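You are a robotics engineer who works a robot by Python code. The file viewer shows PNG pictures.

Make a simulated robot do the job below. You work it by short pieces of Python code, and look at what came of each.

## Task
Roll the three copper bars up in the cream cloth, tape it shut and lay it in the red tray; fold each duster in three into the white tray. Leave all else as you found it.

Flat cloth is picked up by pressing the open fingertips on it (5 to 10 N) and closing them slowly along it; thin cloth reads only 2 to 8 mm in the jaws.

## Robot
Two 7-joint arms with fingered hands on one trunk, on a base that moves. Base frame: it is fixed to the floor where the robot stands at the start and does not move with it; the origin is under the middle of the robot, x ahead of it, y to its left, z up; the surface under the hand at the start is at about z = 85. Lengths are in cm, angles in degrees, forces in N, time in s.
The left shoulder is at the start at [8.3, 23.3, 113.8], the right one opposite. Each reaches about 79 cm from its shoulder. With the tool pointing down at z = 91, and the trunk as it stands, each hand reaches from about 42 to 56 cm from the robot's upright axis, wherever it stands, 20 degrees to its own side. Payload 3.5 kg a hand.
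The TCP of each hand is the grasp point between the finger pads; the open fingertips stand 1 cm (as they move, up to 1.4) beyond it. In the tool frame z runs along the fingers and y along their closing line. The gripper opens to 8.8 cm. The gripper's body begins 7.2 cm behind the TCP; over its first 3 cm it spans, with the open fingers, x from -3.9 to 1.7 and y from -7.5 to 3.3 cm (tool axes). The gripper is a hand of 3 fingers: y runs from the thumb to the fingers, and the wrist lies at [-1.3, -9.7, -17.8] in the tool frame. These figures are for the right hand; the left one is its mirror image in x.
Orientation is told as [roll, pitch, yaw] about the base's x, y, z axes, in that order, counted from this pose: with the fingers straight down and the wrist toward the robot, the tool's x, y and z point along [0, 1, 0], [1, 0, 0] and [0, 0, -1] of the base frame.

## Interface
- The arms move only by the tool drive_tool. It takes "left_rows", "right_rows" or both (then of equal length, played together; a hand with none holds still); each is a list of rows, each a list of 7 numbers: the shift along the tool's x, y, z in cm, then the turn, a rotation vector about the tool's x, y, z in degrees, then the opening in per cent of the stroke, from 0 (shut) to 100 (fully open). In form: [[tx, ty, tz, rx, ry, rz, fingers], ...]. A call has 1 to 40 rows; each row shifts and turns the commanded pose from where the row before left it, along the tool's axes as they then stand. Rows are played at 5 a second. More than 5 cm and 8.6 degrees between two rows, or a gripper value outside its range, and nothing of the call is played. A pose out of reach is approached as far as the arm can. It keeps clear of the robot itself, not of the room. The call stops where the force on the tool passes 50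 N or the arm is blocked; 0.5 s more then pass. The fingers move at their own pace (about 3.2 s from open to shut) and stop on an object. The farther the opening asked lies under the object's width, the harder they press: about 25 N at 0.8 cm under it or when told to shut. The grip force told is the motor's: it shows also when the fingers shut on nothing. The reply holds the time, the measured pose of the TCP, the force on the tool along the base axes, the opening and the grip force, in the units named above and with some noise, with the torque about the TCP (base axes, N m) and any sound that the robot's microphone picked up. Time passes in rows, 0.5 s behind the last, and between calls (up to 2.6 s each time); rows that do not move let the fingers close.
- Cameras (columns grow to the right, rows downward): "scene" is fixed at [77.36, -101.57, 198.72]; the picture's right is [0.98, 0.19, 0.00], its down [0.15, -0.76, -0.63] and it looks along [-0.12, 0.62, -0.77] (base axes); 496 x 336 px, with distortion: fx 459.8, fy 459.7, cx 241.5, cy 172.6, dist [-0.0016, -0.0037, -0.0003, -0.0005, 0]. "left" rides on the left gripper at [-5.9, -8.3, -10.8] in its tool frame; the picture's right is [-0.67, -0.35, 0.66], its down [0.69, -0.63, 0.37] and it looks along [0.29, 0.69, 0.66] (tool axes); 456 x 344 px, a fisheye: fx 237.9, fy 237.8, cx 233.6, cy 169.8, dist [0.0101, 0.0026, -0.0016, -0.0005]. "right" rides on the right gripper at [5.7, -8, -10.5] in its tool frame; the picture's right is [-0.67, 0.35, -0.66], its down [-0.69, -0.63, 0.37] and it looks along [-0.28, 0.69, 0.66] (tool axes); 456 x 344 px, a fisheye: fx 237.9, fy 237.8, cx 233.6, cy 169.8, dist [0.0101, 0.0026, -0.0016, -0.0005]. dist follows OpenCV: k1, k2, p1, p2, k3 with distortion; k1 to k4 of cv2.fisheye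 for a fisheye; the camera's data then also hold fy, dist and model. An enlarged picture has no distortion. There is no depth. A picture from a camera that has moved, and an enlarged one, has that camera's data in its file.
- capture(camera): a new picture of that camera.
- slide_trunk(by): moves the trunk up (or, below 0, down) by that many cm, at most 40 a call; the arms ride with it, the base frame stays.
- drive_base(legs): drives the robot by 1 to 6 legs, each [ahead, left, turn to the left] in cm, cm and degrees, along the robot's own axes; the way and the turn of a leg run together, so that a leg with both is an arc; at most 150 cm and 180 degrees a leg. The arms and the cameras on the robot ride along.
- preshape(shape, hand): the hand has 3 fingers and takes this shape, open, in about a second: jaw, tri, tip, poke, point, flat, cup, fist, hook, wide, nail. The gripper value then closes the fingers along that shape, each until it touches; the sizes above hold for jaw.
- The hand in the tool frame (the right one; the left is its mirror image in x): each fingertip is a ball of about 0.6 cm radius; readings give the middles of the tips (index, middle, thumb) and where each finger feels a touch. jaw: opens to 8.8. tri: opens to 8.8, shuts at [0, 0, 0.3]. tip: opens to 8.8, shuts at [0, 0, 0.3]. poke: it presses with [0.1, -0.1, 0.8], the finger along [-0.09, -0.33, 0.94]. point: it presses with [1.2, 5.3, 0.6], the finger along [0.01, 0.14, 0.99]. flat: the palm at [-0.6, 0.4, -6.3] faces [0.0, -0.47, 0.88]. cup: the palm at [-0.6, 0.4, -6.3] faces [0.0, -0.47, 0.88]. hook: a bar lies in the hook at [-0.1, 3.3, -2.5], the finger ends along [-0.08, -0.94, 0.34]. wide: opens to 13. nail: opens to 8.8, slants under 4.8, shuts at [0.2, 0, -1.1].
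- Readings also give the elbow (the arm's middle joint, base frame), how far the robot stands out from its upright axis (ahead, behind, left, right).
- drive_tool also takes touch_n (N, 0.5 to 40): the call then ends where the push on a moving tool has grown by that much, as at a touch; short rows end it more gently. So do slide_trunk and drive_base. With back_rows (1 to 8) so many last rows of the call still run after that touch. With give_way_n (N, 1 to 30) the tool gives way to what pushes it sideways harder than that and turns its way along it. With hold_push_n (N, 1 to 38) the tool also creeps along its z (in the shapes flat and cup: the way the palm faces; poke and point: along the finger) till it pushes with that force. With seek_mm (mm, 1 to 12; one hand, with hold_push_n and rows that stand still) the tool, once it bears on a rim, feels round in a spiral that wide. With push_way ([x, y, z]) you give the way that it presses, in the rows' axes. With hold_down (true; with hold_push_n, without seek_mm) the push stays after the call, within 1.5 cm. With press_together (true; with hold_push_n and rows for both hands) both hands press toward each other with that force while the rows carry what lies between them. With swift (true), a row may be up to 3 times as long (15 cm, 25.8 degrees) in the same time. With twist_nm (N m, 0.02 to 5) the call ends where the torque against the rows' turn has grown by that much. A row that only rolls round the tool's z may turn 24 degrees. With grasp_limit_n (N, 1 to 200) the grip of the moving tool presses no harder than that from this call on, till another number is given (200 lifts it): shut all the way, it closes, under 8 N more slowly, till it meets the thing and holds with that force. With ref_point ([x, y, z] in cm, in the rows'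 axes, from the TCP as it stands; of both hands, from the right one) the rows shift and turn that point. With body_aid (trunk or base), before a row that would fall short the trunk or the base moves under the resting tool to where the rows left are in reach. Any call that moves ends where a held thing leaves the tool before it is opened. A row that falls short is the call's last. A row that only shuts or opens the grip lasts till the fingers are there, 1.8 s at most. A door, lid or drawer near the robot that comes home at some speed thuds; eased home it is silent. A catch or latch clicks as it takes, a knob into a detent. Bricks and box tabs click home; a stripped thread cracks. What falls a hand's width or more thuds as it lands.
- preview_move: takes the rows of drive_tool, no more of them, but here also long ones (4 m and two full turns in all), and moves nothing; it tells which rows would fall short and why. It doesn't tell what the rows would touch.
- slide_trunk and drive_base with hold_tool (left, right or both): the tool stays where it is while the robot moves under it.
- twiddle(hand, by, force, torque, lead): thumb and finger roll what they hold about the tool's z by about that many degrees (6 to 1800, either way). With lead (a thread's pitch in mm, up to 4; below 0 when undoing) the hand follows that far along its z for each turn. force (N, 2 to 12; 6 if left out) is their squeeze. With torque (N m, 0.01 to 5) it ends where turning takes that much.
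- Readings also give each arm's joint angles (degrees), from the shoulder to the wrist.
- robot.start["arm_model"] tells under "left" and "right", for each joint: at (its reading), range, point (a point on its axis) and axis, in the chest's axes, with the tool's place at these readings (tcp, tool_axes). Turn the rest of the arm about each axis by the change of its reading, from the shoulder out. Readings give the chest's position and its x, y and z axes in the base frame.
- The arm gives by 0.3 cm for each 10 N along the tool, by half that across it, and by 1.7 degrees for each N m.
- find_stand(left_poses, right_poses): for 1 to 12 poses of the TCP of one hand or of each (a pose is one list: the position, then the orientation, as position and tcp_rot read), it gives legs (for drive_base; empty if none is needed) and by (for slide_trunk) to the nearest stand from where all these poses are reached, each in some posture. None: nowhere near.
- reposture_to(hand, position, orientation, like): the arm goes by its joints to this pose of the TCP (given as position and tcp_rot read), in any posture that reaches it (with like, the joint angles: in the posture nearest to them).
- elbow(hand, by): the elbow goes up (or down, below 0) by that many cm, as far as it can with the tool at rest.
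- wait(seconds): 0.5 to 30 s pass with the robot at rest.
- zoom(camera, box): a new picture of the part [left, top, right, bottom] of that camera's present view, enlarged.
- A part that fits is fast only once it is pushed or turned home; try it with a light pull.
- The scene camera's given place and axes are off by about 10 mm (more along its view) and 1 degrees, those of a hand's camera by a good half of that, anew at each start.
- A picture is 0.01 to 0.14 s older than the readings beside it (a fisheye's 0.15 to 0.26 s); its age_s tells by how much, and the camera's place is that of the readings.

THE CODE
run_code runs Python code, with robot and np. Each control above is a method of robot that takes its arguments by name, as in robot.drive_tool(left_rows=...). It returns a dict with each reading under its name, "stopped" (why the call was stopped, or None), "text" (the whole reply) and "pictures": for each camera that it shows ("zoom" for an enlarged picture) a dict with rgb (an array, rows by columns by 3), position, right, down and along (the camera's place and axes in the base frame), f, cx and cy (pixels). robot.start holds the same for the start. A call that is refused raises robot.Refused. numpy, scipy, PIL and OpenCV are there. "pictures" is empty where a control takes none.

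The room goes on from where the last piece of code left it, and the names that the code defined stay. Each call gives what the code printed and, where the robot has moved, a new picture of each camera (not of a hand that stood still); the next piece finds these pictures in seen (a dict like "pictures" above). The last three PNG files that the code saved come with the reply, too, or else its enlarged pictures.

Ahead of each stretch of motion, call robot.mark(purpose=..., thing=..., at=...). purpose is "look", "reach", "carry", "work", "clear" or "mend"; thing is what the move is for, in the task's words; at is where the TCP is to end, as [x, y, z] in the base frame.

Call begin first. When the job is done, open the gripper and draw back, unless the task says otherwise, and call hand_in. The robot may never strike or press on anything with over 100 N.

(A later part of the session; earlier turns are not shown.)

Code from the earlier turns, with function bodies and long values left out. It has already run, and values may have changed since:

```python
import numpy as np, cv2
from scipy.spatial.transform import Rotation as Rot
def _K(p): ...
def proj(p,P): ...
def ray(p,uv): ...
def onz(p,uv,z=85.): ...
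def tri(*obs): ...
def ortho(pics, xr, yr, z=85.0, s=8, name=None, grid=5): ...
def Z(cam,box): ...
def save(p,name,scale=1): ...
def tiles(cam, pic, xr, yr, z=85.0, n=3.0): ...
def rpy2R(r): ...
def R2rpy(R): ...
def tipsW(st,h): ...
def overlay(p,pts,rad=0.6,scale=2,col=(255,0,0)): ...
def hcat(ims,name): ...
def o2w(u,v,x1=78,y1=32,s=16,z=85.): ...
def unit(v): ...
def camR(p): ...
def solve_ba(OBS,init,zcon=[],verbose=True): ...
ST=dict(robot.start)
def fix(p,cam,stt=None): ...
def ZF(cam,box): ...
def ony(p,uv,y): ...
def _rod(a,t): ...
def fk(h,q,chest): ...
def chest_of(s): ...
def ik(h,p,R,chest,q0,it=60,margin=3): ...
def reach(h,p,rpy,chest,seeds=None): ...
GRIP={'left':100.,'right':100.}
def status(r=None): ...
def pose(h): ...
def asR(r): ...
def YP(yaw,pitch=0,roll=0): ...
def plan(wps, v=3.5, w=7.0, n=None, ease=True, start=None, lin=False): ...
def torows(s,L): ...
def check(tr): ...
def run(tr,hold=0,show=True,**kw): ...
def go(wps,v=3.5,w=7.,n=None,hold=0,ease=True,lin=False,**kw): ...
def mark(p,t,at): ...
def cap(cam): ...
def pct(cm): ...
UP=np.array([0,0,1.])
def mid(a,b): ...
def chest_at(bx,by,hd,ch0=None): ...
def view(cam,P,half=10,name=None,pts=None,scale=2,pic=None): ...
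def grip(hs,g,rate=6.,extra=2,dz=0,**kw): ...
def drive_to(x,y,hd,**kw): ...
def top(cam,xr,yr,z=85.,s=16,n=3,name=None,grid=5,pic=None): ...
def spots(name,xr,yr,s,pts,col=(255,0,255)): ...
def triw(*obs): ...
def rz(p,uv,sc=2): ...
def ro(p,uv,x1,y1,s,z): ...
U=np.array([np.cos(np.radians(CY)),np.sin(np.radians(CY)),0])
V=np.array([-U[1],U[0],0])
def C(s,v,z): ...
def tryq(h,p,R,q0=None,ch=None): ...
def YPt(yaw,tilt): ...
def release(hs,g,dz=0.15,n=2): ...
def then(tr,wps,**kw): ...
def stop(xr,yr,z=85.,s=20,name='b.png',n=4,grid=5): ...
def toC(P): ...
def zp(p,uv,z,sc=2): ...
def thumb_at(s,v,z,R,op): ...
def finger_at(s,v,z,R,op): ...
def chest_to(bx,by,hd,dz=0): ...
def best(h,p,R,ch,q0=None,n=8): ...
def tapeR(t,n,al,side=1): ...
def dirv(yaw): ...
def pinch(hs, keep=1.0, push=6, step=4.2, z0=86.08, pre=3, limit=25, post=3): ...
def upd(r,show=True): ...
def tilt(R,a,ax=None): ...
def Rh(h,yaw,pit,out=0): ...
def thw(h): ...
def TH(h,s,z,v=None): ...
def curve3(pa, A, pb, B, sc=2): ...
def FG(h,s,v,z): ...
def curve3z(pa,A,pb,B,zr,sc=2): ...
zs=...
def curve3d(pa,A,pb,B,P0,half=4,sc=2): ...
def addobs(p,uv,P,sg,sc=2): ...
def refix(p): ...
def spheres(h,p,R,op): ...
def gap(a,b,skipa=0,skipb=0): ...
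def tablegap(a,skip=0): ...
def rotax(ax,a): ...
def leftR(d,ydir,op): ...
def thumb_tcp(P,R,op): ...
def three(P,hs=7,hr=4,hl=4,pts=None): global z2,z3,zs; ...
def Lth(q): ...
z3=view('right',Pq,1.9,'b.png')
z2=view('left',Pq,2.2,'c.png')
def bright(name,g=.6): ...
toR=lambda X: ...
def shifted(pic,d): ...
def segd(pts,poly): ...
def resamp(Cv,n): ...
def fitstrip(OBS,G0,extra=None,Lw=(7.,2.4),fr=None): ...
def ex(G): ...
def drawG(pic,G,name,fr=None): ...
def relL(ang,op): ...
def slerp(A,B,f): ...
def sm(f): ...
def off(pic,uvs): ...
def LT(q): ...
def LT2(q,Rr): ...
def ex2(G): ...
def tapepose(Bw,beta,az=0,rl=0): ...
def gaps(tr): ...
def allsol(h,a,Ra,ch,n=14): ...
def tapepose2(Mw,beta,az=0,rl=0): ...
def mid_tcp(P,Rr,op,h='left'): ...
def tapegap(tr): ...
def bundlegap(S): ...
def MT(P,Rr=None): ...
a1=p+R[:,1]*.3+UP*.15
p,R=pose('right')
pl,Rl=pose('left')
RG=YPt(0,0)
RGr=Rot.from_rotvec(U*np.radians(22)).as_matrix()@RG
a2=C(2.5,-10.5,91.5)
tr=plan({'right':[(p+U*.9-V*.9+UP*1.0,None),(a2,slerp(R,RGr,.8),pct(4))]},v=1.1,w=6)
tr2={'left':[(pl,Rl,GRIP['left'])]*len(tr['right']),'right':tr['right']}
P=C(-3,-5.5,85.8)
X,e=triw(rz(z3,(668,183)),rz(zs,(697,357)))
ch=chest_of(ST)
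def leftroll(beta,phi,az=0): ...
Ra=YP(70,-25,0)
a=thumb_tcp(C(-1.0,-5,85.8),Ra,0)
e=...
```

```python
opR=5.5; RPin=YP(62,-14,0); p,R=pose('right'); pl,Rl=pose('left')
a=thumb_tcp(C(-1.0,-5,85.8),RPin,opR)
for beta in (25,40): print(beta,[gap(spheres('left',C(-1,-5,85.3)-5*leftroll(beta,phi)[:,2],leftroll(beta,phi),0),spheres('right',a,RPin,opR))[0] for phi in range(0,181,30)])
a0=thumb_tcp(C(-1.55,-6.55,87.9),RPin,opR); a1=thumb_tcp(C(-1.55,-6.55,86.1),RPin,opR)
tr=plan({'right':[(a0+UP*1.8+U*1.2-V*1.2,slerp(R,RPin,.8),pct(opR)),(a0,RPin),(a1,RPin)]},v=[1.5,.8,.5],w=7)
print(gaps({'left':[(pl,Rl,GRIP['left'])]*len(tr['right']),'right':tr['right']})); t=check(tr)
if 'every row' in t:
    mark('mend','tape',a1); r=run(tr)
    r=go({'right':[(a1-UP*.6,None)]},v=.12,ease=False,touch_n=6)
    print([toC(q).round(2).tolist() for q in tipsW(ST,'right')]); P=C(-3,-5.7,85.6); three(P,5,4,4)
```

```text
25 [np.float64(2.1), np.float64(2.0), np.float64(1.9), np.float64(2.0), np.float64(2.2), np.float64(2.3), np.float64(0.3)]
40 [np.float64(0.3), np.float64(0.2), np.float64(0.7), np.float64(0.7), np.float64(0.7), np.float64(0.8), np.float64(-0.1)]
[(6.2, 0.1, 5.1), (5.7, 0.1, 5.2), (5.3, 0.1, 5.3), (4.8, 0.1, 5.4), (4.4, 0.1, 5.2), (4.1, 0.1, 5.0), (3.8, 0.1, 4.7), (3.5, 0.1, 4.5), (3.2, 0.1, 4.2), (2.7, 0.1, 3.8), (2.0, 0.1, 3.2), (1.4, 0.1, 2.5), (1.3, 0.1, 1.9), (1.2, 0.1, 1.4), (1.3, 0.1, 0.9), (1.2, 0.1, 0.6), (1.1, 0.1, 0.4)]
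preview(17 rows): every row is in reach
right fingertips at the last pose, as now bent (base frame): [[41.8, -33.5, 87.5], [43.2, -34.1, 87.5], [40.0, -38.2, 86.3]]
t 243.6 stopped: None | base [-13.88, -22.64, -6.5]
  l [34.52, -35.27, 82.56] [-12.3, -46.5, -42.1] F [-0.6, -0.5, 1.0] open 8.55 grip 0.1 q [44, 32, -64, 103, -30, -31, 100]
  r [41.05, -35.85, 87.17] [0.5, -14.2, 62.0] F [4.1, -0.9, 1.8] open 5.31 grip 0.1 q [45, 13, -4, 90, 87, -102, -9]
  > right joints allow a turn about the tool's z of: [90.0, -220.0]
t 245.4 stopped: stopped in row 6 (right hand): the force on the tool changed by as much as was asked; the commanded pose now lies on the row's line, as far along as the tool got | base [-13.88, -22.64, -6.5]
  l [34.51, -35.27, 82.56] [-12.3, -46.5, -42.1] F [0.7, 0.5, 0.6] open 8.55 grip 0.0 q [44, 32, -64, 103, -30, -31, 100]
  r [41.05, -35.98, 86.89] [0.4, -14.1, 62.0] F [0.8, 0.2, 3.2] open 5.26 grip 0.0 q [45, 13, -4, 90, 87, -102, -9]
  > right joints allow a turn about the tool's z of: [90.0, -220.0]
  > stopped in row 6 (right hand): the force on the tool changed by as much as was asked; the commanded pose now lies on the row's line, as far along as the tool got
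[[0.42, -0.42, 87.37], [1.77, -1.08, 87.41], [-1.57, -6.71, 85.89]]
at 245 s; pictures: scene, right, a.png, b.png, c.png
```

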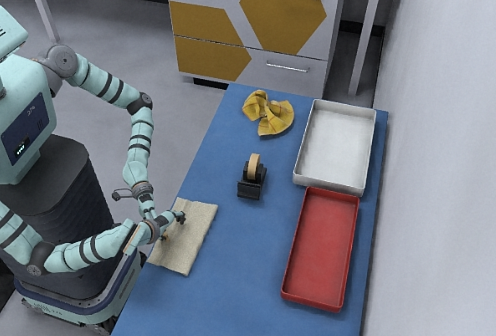

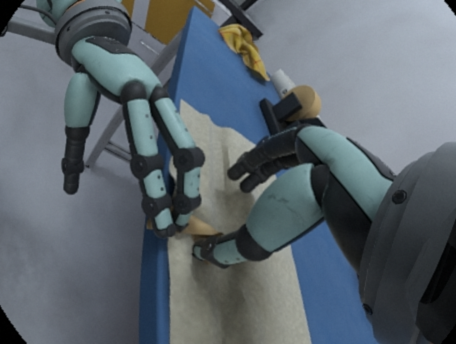

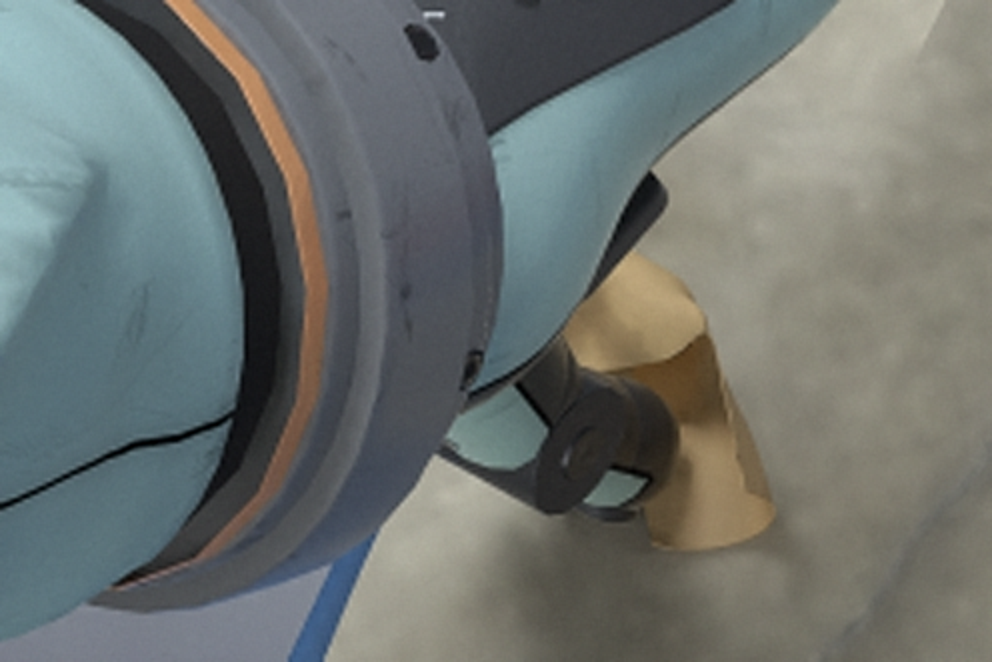

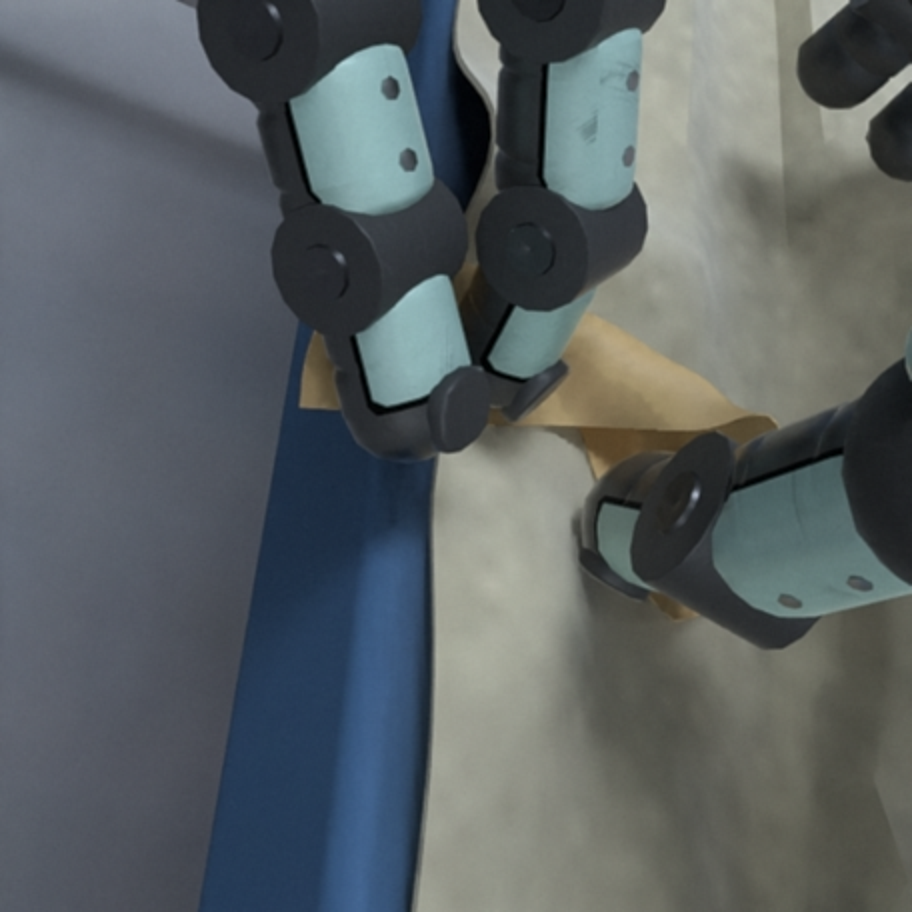

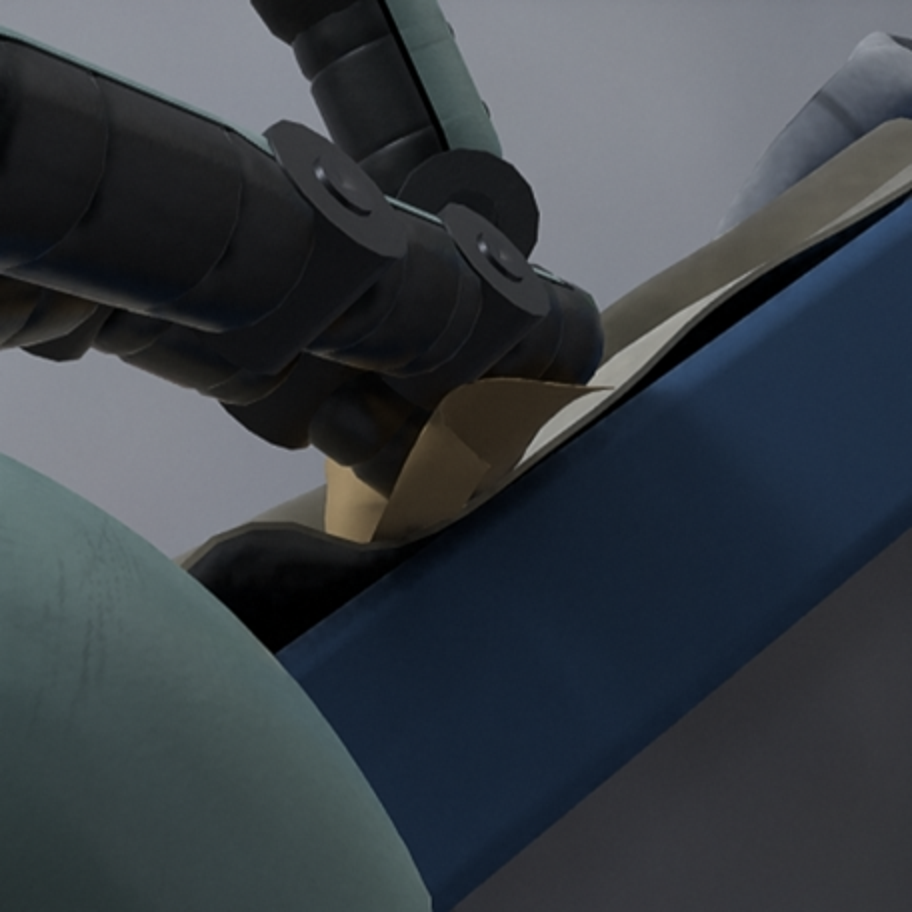

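```python
p,R=pose('right'); pl,Rl=pose('left')
RLn=leftroll(22,0); bw=C(-5.6,-5.3,85.6)-3.0*RLn[:,2]
tr=plan({'left':[(pl+UP*1.2-U*.5,None),(bw,RLn)],'right':[(p-UP*.12,None),(p-UP*.12,None)]},v=[.6,1.2],w=6); print(gaps(tr)); t=check(tr)
if 'every row' in t:
    mark('mend','tape',bw); r=run(tr,hold=1)
    r=upd(robot.preshape(shape='tip',hand='left')); GRIP['left']=100.
    print(ST['left_fingertips'],ST['left_opening'],[toC(q).round(2).tolist() for q in tipsW(ST,'right')])
    P=C(-3.3,-5.7,85.6); three(P,5,4,4)
```

```text
[(1.3, 0.4, 0.2), (1.6, 0.9, 0.1), (1.6, 1.4, 0.1), (1.9, 2.0, 0.1), (2.3, 2.5, 0.1), (2.3, 3.1, 0.1), (2.2, 3.7, 0.1), (2.2, 4.2, 0.1), (2.3, 4.7, 0.1), (2.3, 5.2, 0.1), (2.3, 5.6, 0.1), (2.3, 5.7, 0.1), (2.3, 5.6, 0.1)]
preview(13 rows): every row is in reach
left fingertips at the last pose, as now bent (base frame): [[34.9, -37.5, 91.1], [35.1, -36.1, 91.1], [31.3, -36.7, 82.1]]
right fingertips at the last pose, as now bent (base frame): [[42.1, -32.8, 87.2], [43.4, -33.5, 87.2], [39.6, -38.7, 85.7]]
t 248.4 stopped: None | base [-13.88, -22.64, -6.5]
  l [32.9, -36.78, 86.78] [0.1, -67.9, -5.7] F [-4.3, 0.8, 2.9] open 8.55 grip 0.0 q [30, -2, -61, 87, -64, -84, 112]
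  r [41.05, -35.91, 86.92] [0.4, -14.0, 62.0] F [5.2, 1.7, 5.2] open 5.43 grip 0.0 q [45, 13, -4, 90, 87, -102, -9]
  > right_touch: [-, -, [0.32, -3.85, 1.01]]
  > left joints allow a turn about the tool's z of: [220.0, -10.0]
  > right joints allow a turn about the tool's z of: [80.0, -220.0]
t 249.3 stopped: None | base [-13.88, -22.64, -6.5]
  l [32.89, -36.78, 86.79] [0.1, -67.9, -5.8] F [-3.3, 1.2, 1.4] open 8.34 grip 0.0 q [30, -2, -61, 87, -64, -83, 112]
  r [41.05, -35.92, 86.92] [0.4, -14.1, 62.0] F [5.3, 1.5, 5.5] open 5.43 grip 0.1 q [45, 13, -4, 90, 87, -102, -9]
  > right_touch: [-, -, [0.26, -3.75, 0.99]]
[[-0.03, 5.02, 0.21], [0.7, -0.26, -3.84], [0.03, -5.03, 0.1]] 8.34 [[0.41, -0.37, 87.4], [1.76, -1.02, 87.44], [-1.55, -6.69, 85.88]]
at 249 s; pictures: scene, left, a.png, b.png, c.png
```

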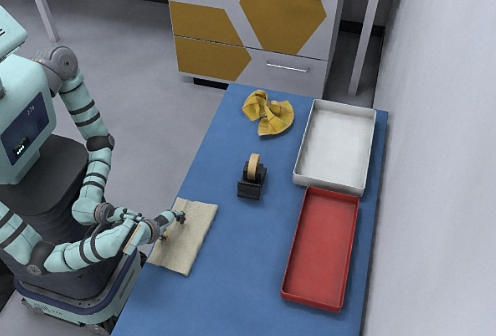

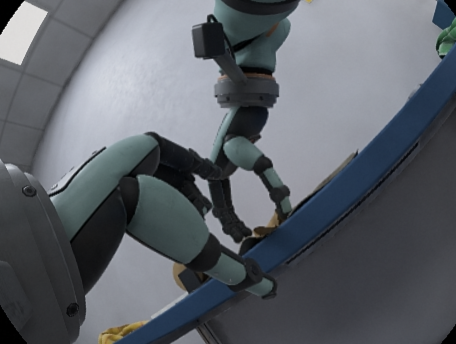

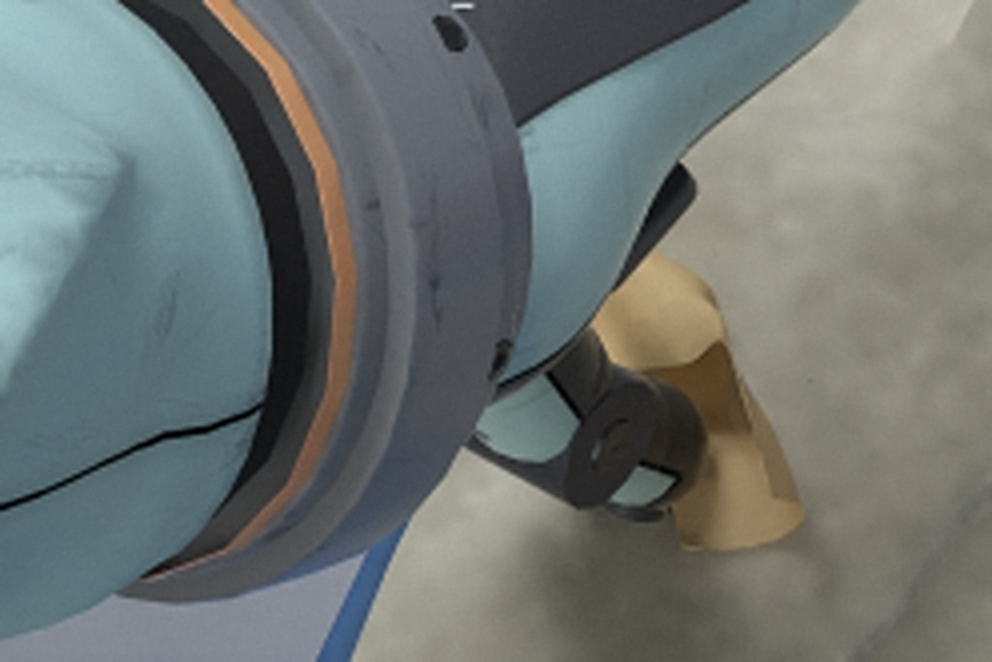

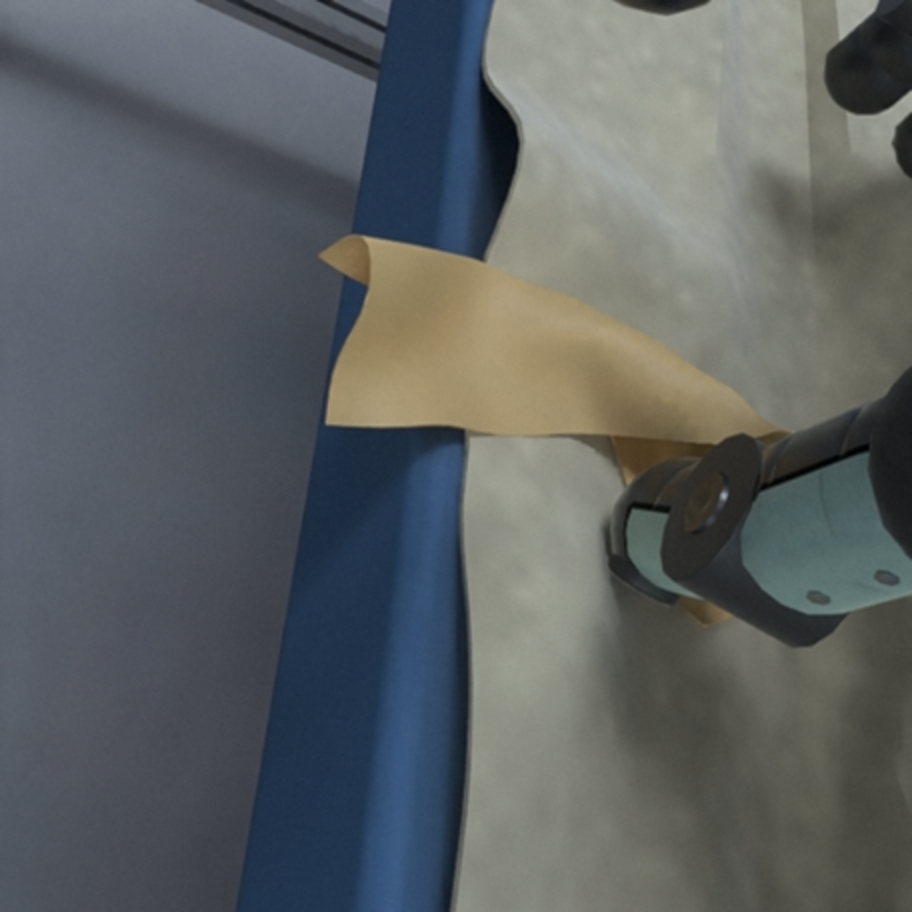

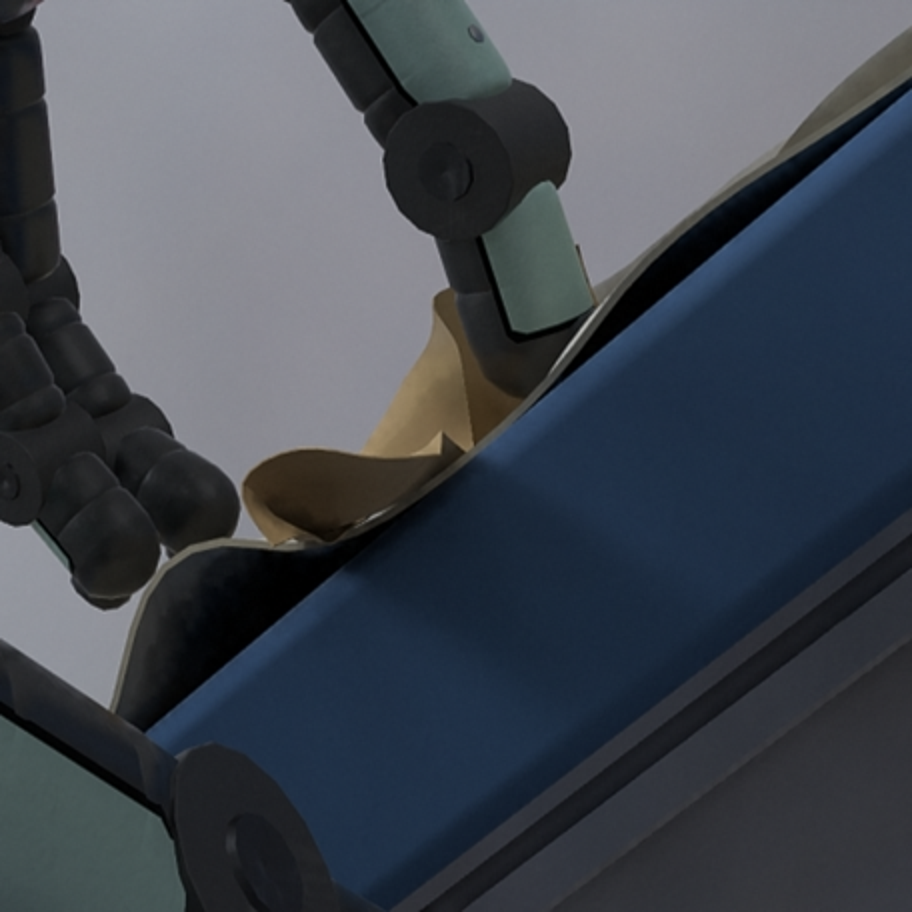

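```python
print(toC(z3['position']).round(1),toC(z2['position']).round(1))
for nm,a,b in [('B near',(327,424),(443,434)),('B far',(319,256),(275,545)),('arch',(365,238),(245,485)),('A near',(775,432),(440,293))]:
    X,e=triw(rz(z3,a),rz(z2,b)); print(nm,toC(X).round(2),e.round(2))
for nm,uv in [('seam R',(467,432)),('seam L',(487,260)),('kink',(612,438))]: print(nm,toC(zp(z3,uv,85.2)).round(2))
zb=view('right',C(-3.6,-5.3,85.4),2.4,'b.png'); bright('b.png',.8)
zc=view('left',C(-4.3,-5,85.5),1.6,'c.png'); bright('c.png',.45)
```

```text
[-10.3 -12.4  96.2] [-22.3 -12.1  82.9]
B near [-5.09 -6.37 85.22] [0.01 0.01]
B far [-5.56 -4.76 85.34] [0.05 0.05]
arch [-5.41 -4.8  85.91] [0.05 0.05]
A near [-1.04 -5.95 86.88] [0.01 0.01]
seam R [-3.65 -6.03 85.2 ]
seam L [-3.65 -4.02 85.2 ]
kink [-1.87 -5.58 85.2 ]
at 249 s; pictures: b.png, c.png
```

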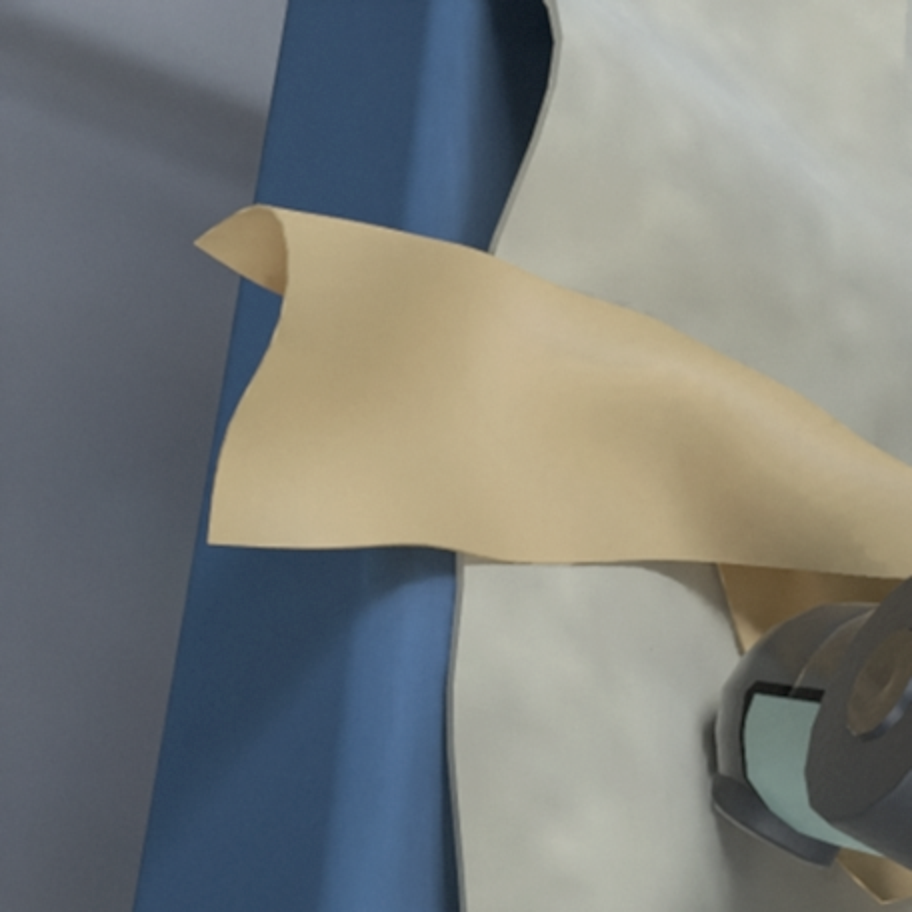

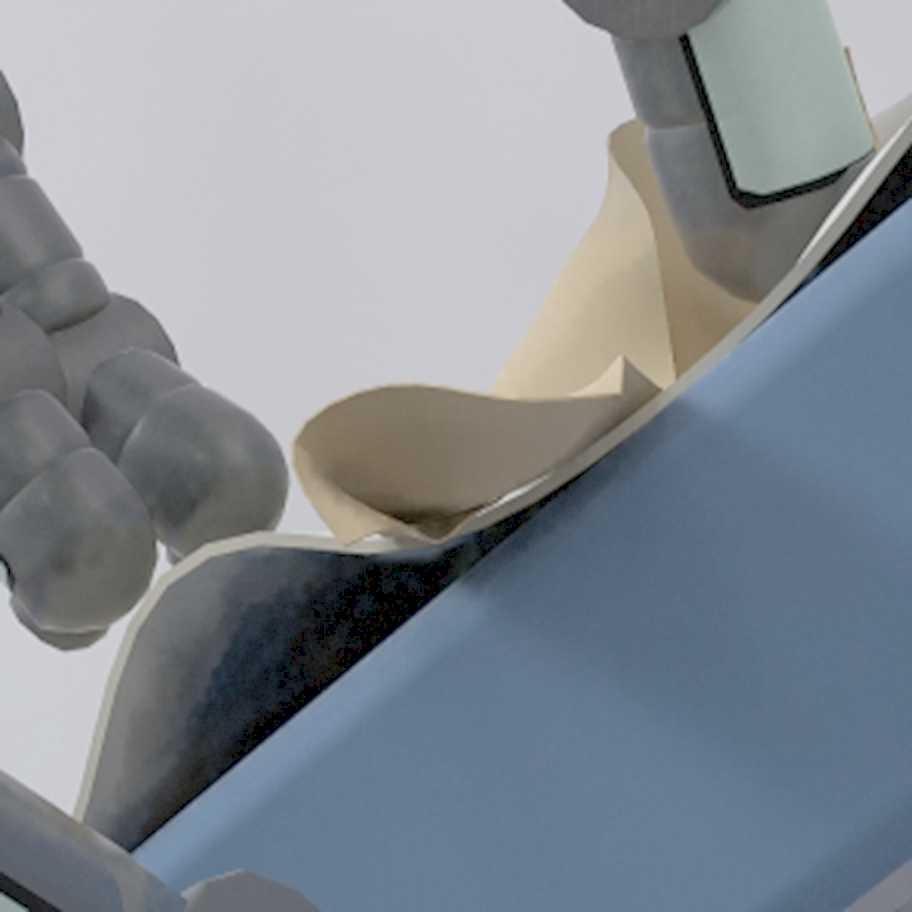

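```python
pl,Rl=pose('left')
Pp=C(-4.8,-5.75,85.3); bP=Pp-.3*Rl[:,2]
mark('mend','tape',bP)
r=go({'left':[(bP-1.6*Rl[:,2],None,pct(4.5)),(bP,None,pct(2.0))]},v=.6,hold=2)
print(ST['left_fingertips'],[toC(q).round(2).tolist() for q in tipsW(ST,'left')])
P=C(-4.5,-5.7,85.4); z3=view('right',P,2.8,'b.png',[Pp]); z2=view('left',P,2.6,'c.png',[Pp]); bright('c.png',.55)
```

```text
t 252.8 stopped: None | base [-13.88, -22.64, -6.5]
  l [36.1, -37.54, 85.41] [0.2, -67.9, -5.8] F [-2.3, 1.3, 3.9] open 2.04 grip 0.1 q [37, -2, -62, 79, -58, -86, 118]
  r [41.08, -35.97, 86.88] [0.4, -14.1, 62.0] F [2.9, 2.1, 3.8] open 5.31 grip 0.1 q [45, 13, -4, 90, 87, -102, -9]
  > right_touch: [-, -, [0.44, -3.79, 0.89]]
  > left joints allow a turn about the tool's z of: [190.0, -10.0]
[[-0.1, 1.49, 0.29], [0.72, -0.3, -3.91], [-0.05, -1.61, 0.19]] [[-4.27, -5.88, 86.68], [-8.84, -5.06, 86.6], [-5.53, -5.82, 83.85]]
at 253 s; pictures: scene, left, b.png, c.png
```

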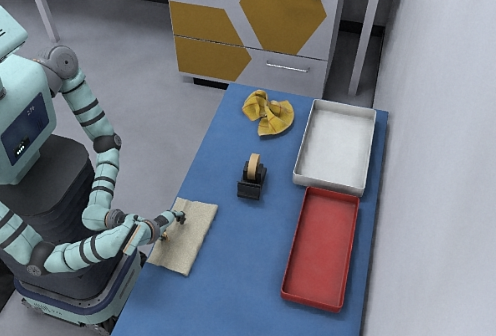

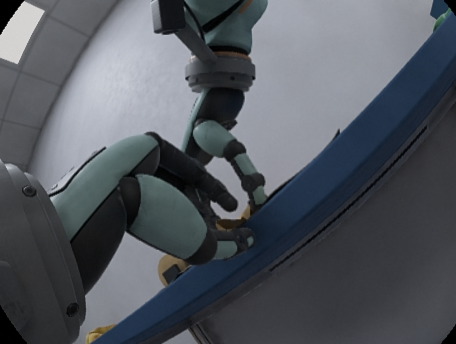

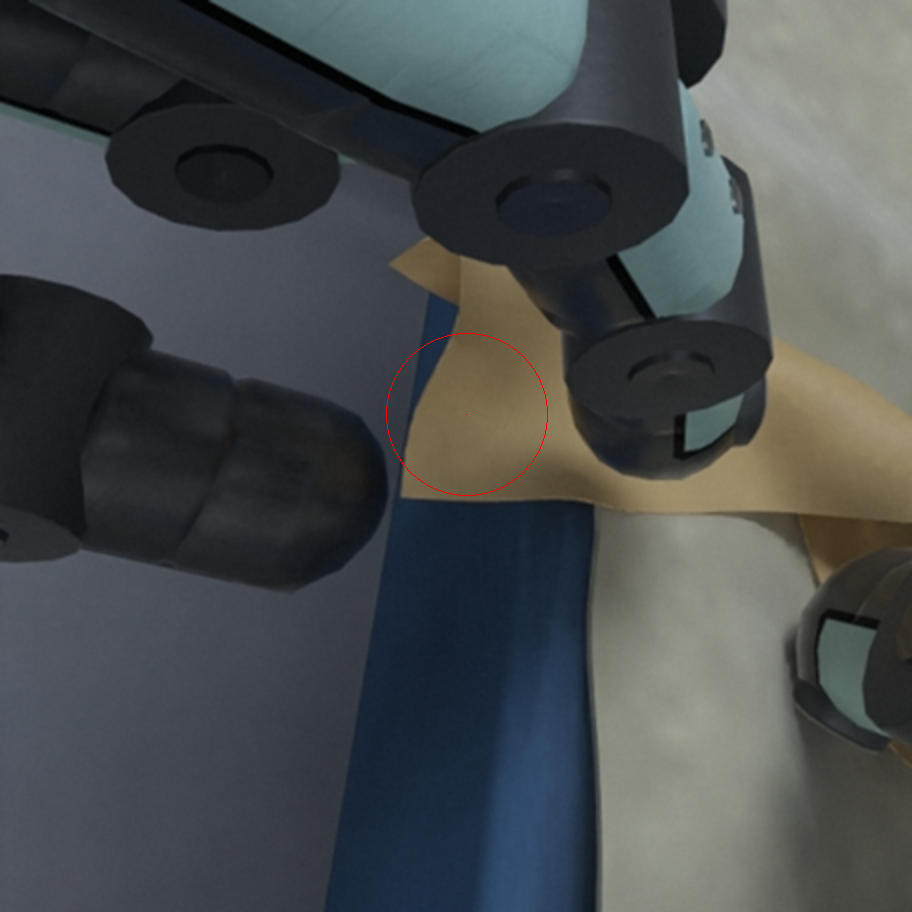

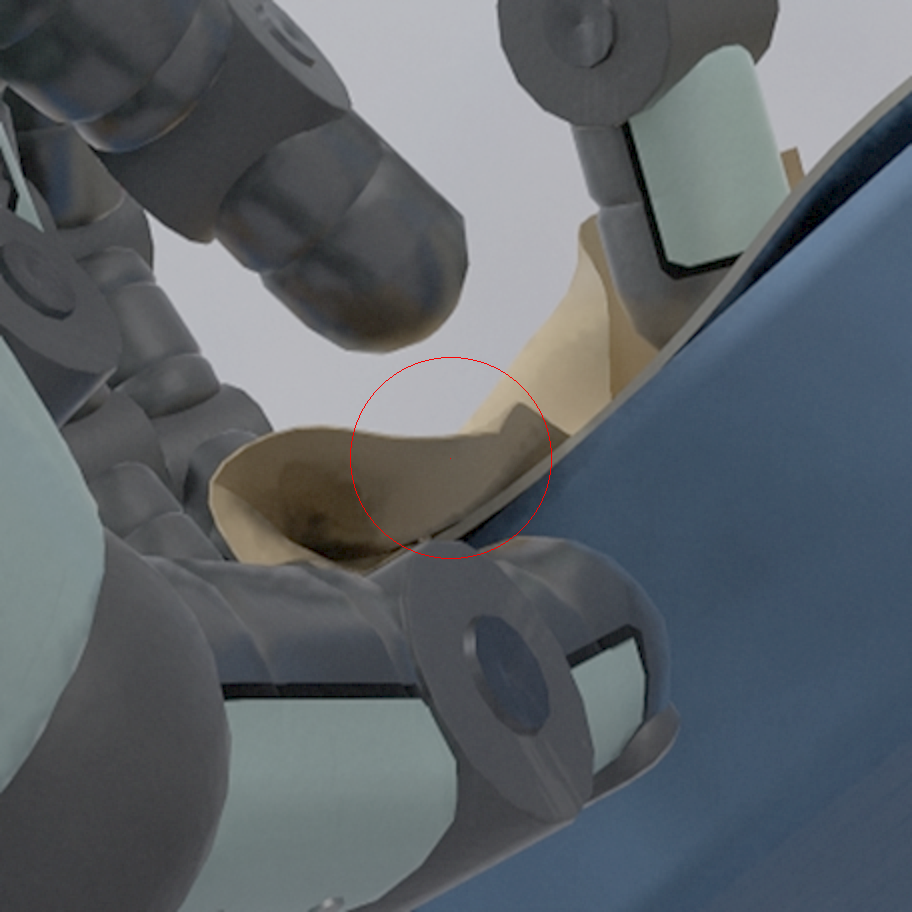

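```python
pl,Rl=pose('left'); b=pl+U*.25+V*.08+UP*.05
r=run({'left':[(pl+(b-pl)*min(1,(i+1)/2),Rl,max(0,pct(2.0)-5*(i+1))) for i in range(5)]},hold=3,grasp_limit_n=8)
print(ST['left_fingertips'],ST.get('left_touch'))
p,R=pose('right')
r=go({'right':[(p+UP*.5-V*.25,None),(p+UP*1.6-V*1.3,None)]},v=.45,hold=1)
P=C(-3,-5.7,85.8); three(P,5,4,4)
```

```text
t 257.1 stopped: None | base [-13.88, -22.64, -6.5]
  l [36.35, -37.51, 85.42] [0.1, -67.9, -5.7] F [-2.4, -0.5, 5.1] open 0.0 grip 8.0 q [37, -2, -62, 79, -58, -86, 119]
  r [41.06, -35.94, 86.92] [0.4, -14.1, 62.0] F [1.0, 1.6, 5.8] open 5.43 grip 0.1 q [45, 13, -4, 90, 87, -102, -9]
  > left_touch: [-, -, [0.04, -0.34, 0.86]]
  > right_touch: [-, -, [0.33, -3.84, 1.02]]
  > left joints allow a turn about the tool's z of: [190.0, -10.0]
[[-0.07, 0.23, 0.3], [0.76, -0.37, -4.81], [0.04, -0.61, 0.24]] [None, None, [0.04, -0.34, 0.86]]
t 258.9 stopped: None | base [-13.88, -22.64, -6.5]
  l [36.37, -37.54, 85.45] [0.2, -67.9, -5.8] F [-2.7, 1.3, 4.6] open 0.0 grip 7.8 q [37, -2, -62, 79, -58, -86, 119]
  r [40.88, -37.33, 88.34] [0.2, -13.9, 61.9] F [0.9, 1.9, -0.3] open 5.38 grip 0.0 q [45, 16, -3, 91, 90, -104, -7]
  > left_touch: [-, -, [0.07, -0.27, 0.81]]
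  > right joints allow a turn about the tool's z of: [100.0, -220.0]
at 259 s; pictures: scene, right, left, a.png, b.png, c.png
```

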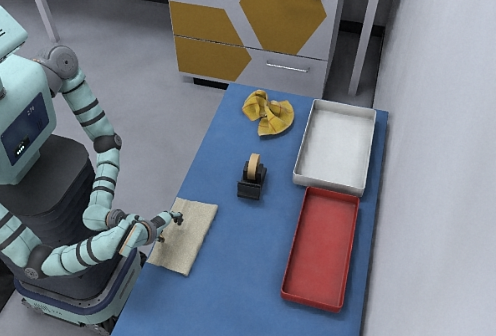

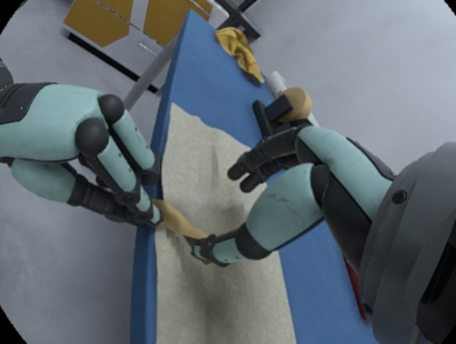

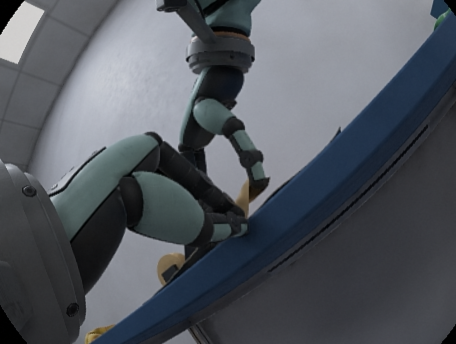

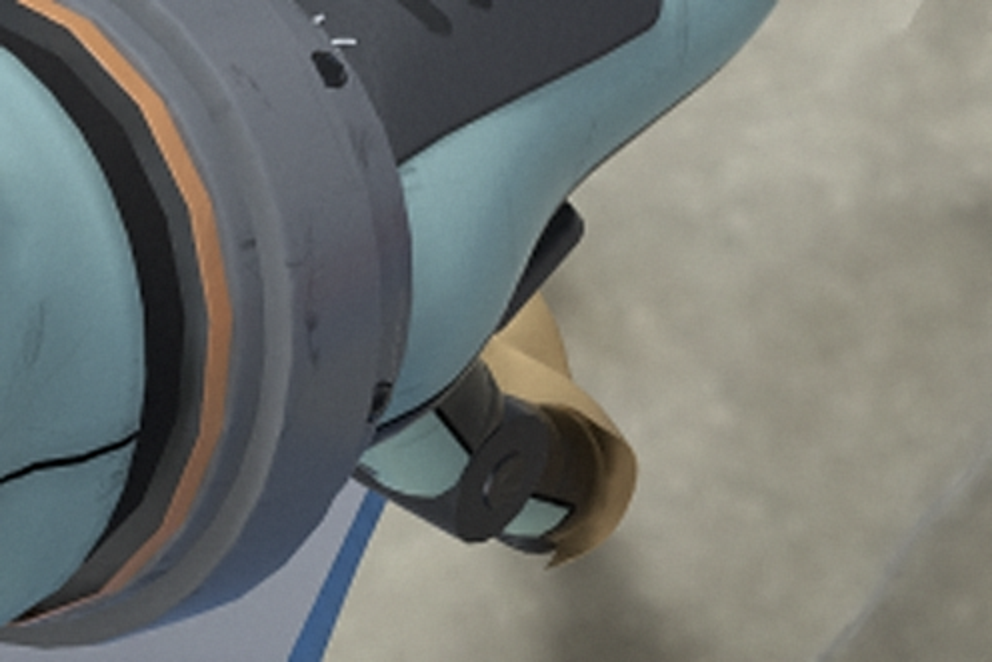

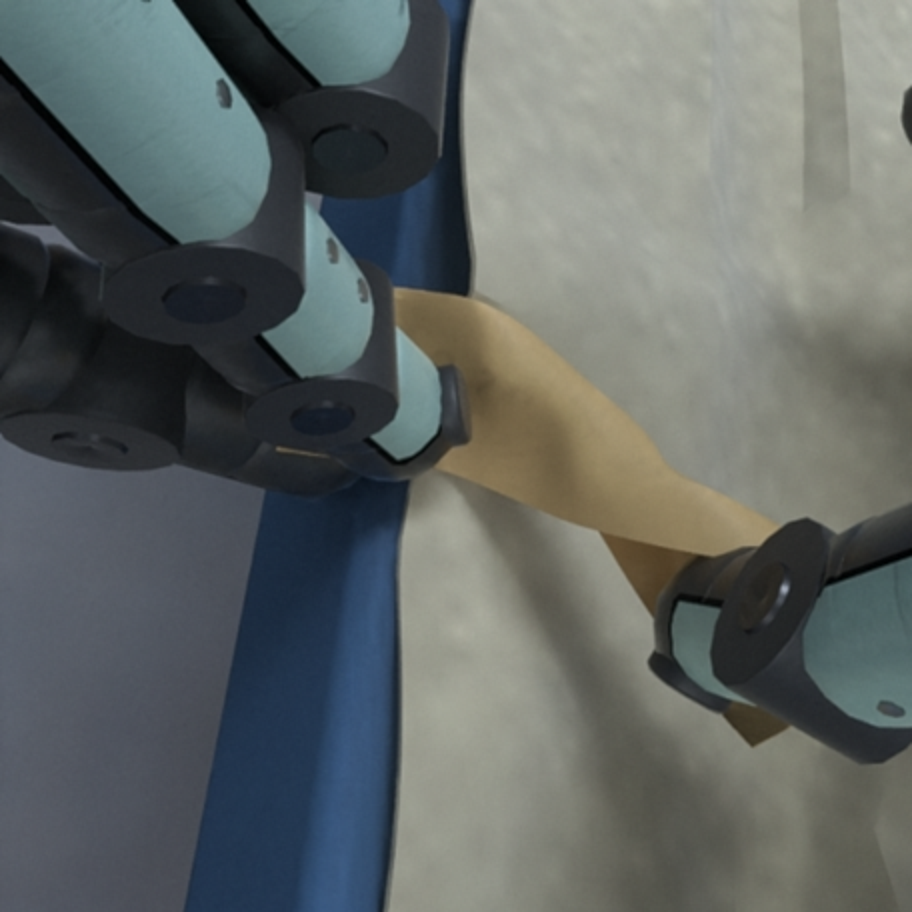

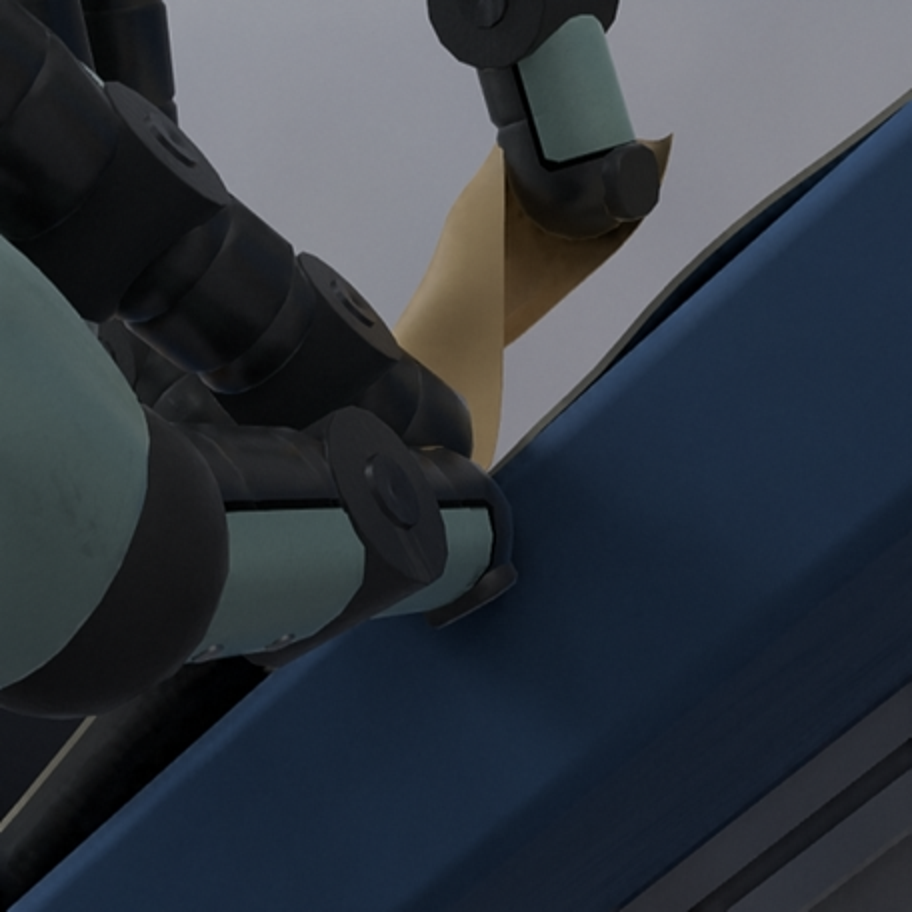

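```python
p,R=pose('right'); pl,Rl=pose('left'); th=tipsW(ST,'right')[2]; print(toC(th).round(2))
g0=GRIP['right']; n=11; tr={'left':[],'right':[]}
for i in range(n):
    f=(i+1)/n; fl=max(0,(i+1-.8)/(n-.8)) if i<n-1 else 1
    tr['right'].append((p-R[:,1]*(ST['right_opening']/2+.08)*fl,R,g0*(1-f))); tr['left'].append((pl+(-U*.2+UP*.3)*min(1,f*2),Rl,0))
print(gaps(tr)[-1])
mark('mend','tape',tr['right'][-1][0]); r=run(tr,hold=3,grasp_limit_n=8)
print(ST['right_fingertips'],[toC(q).round(2).tolist() for q in tipsW(ST,'right')])
P=C(-3,-6.5,86.4); three(P,5,4,4)
```

```text
[-1.67 -7.93 87.23]
(2.1, 0.7, 1.6)
t 262.4 stopped: None | base [-13.88, -22.64, -6.5]
  l [36.21, -37.5, 85.68] [0.2, -67.9, -5.8] F [-4.3, 1.2, 3.4] open 0.0 grip 8.2 q [37, -1, -62, 80, -58, -86, 118]
  r [39.68, -39.69, 87.69] [0.2, -13.9, 61.9] F [2.0, 1.4, 0.8] open 0.0 grip 8.1 q [42, 18, -2, 94, 93, -104, -8]
  > left joints allow a turn about the tool's z of: [190.0, -10.0]
  > right joints allow a turn about the tool's z of: [100.0, -220.0]
[[0.72, 0.31, 0.45], [-0.87, -0.02, 0.42], [0.03, -0.62, 0.34]] [[-1.84, -6.91, 87.33], [-0.49, -7.81, 87.27], [-1.55, -8.03, 87.21]]
at 263 s; pictures: scene, right, a.png, b.png, c.png
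```

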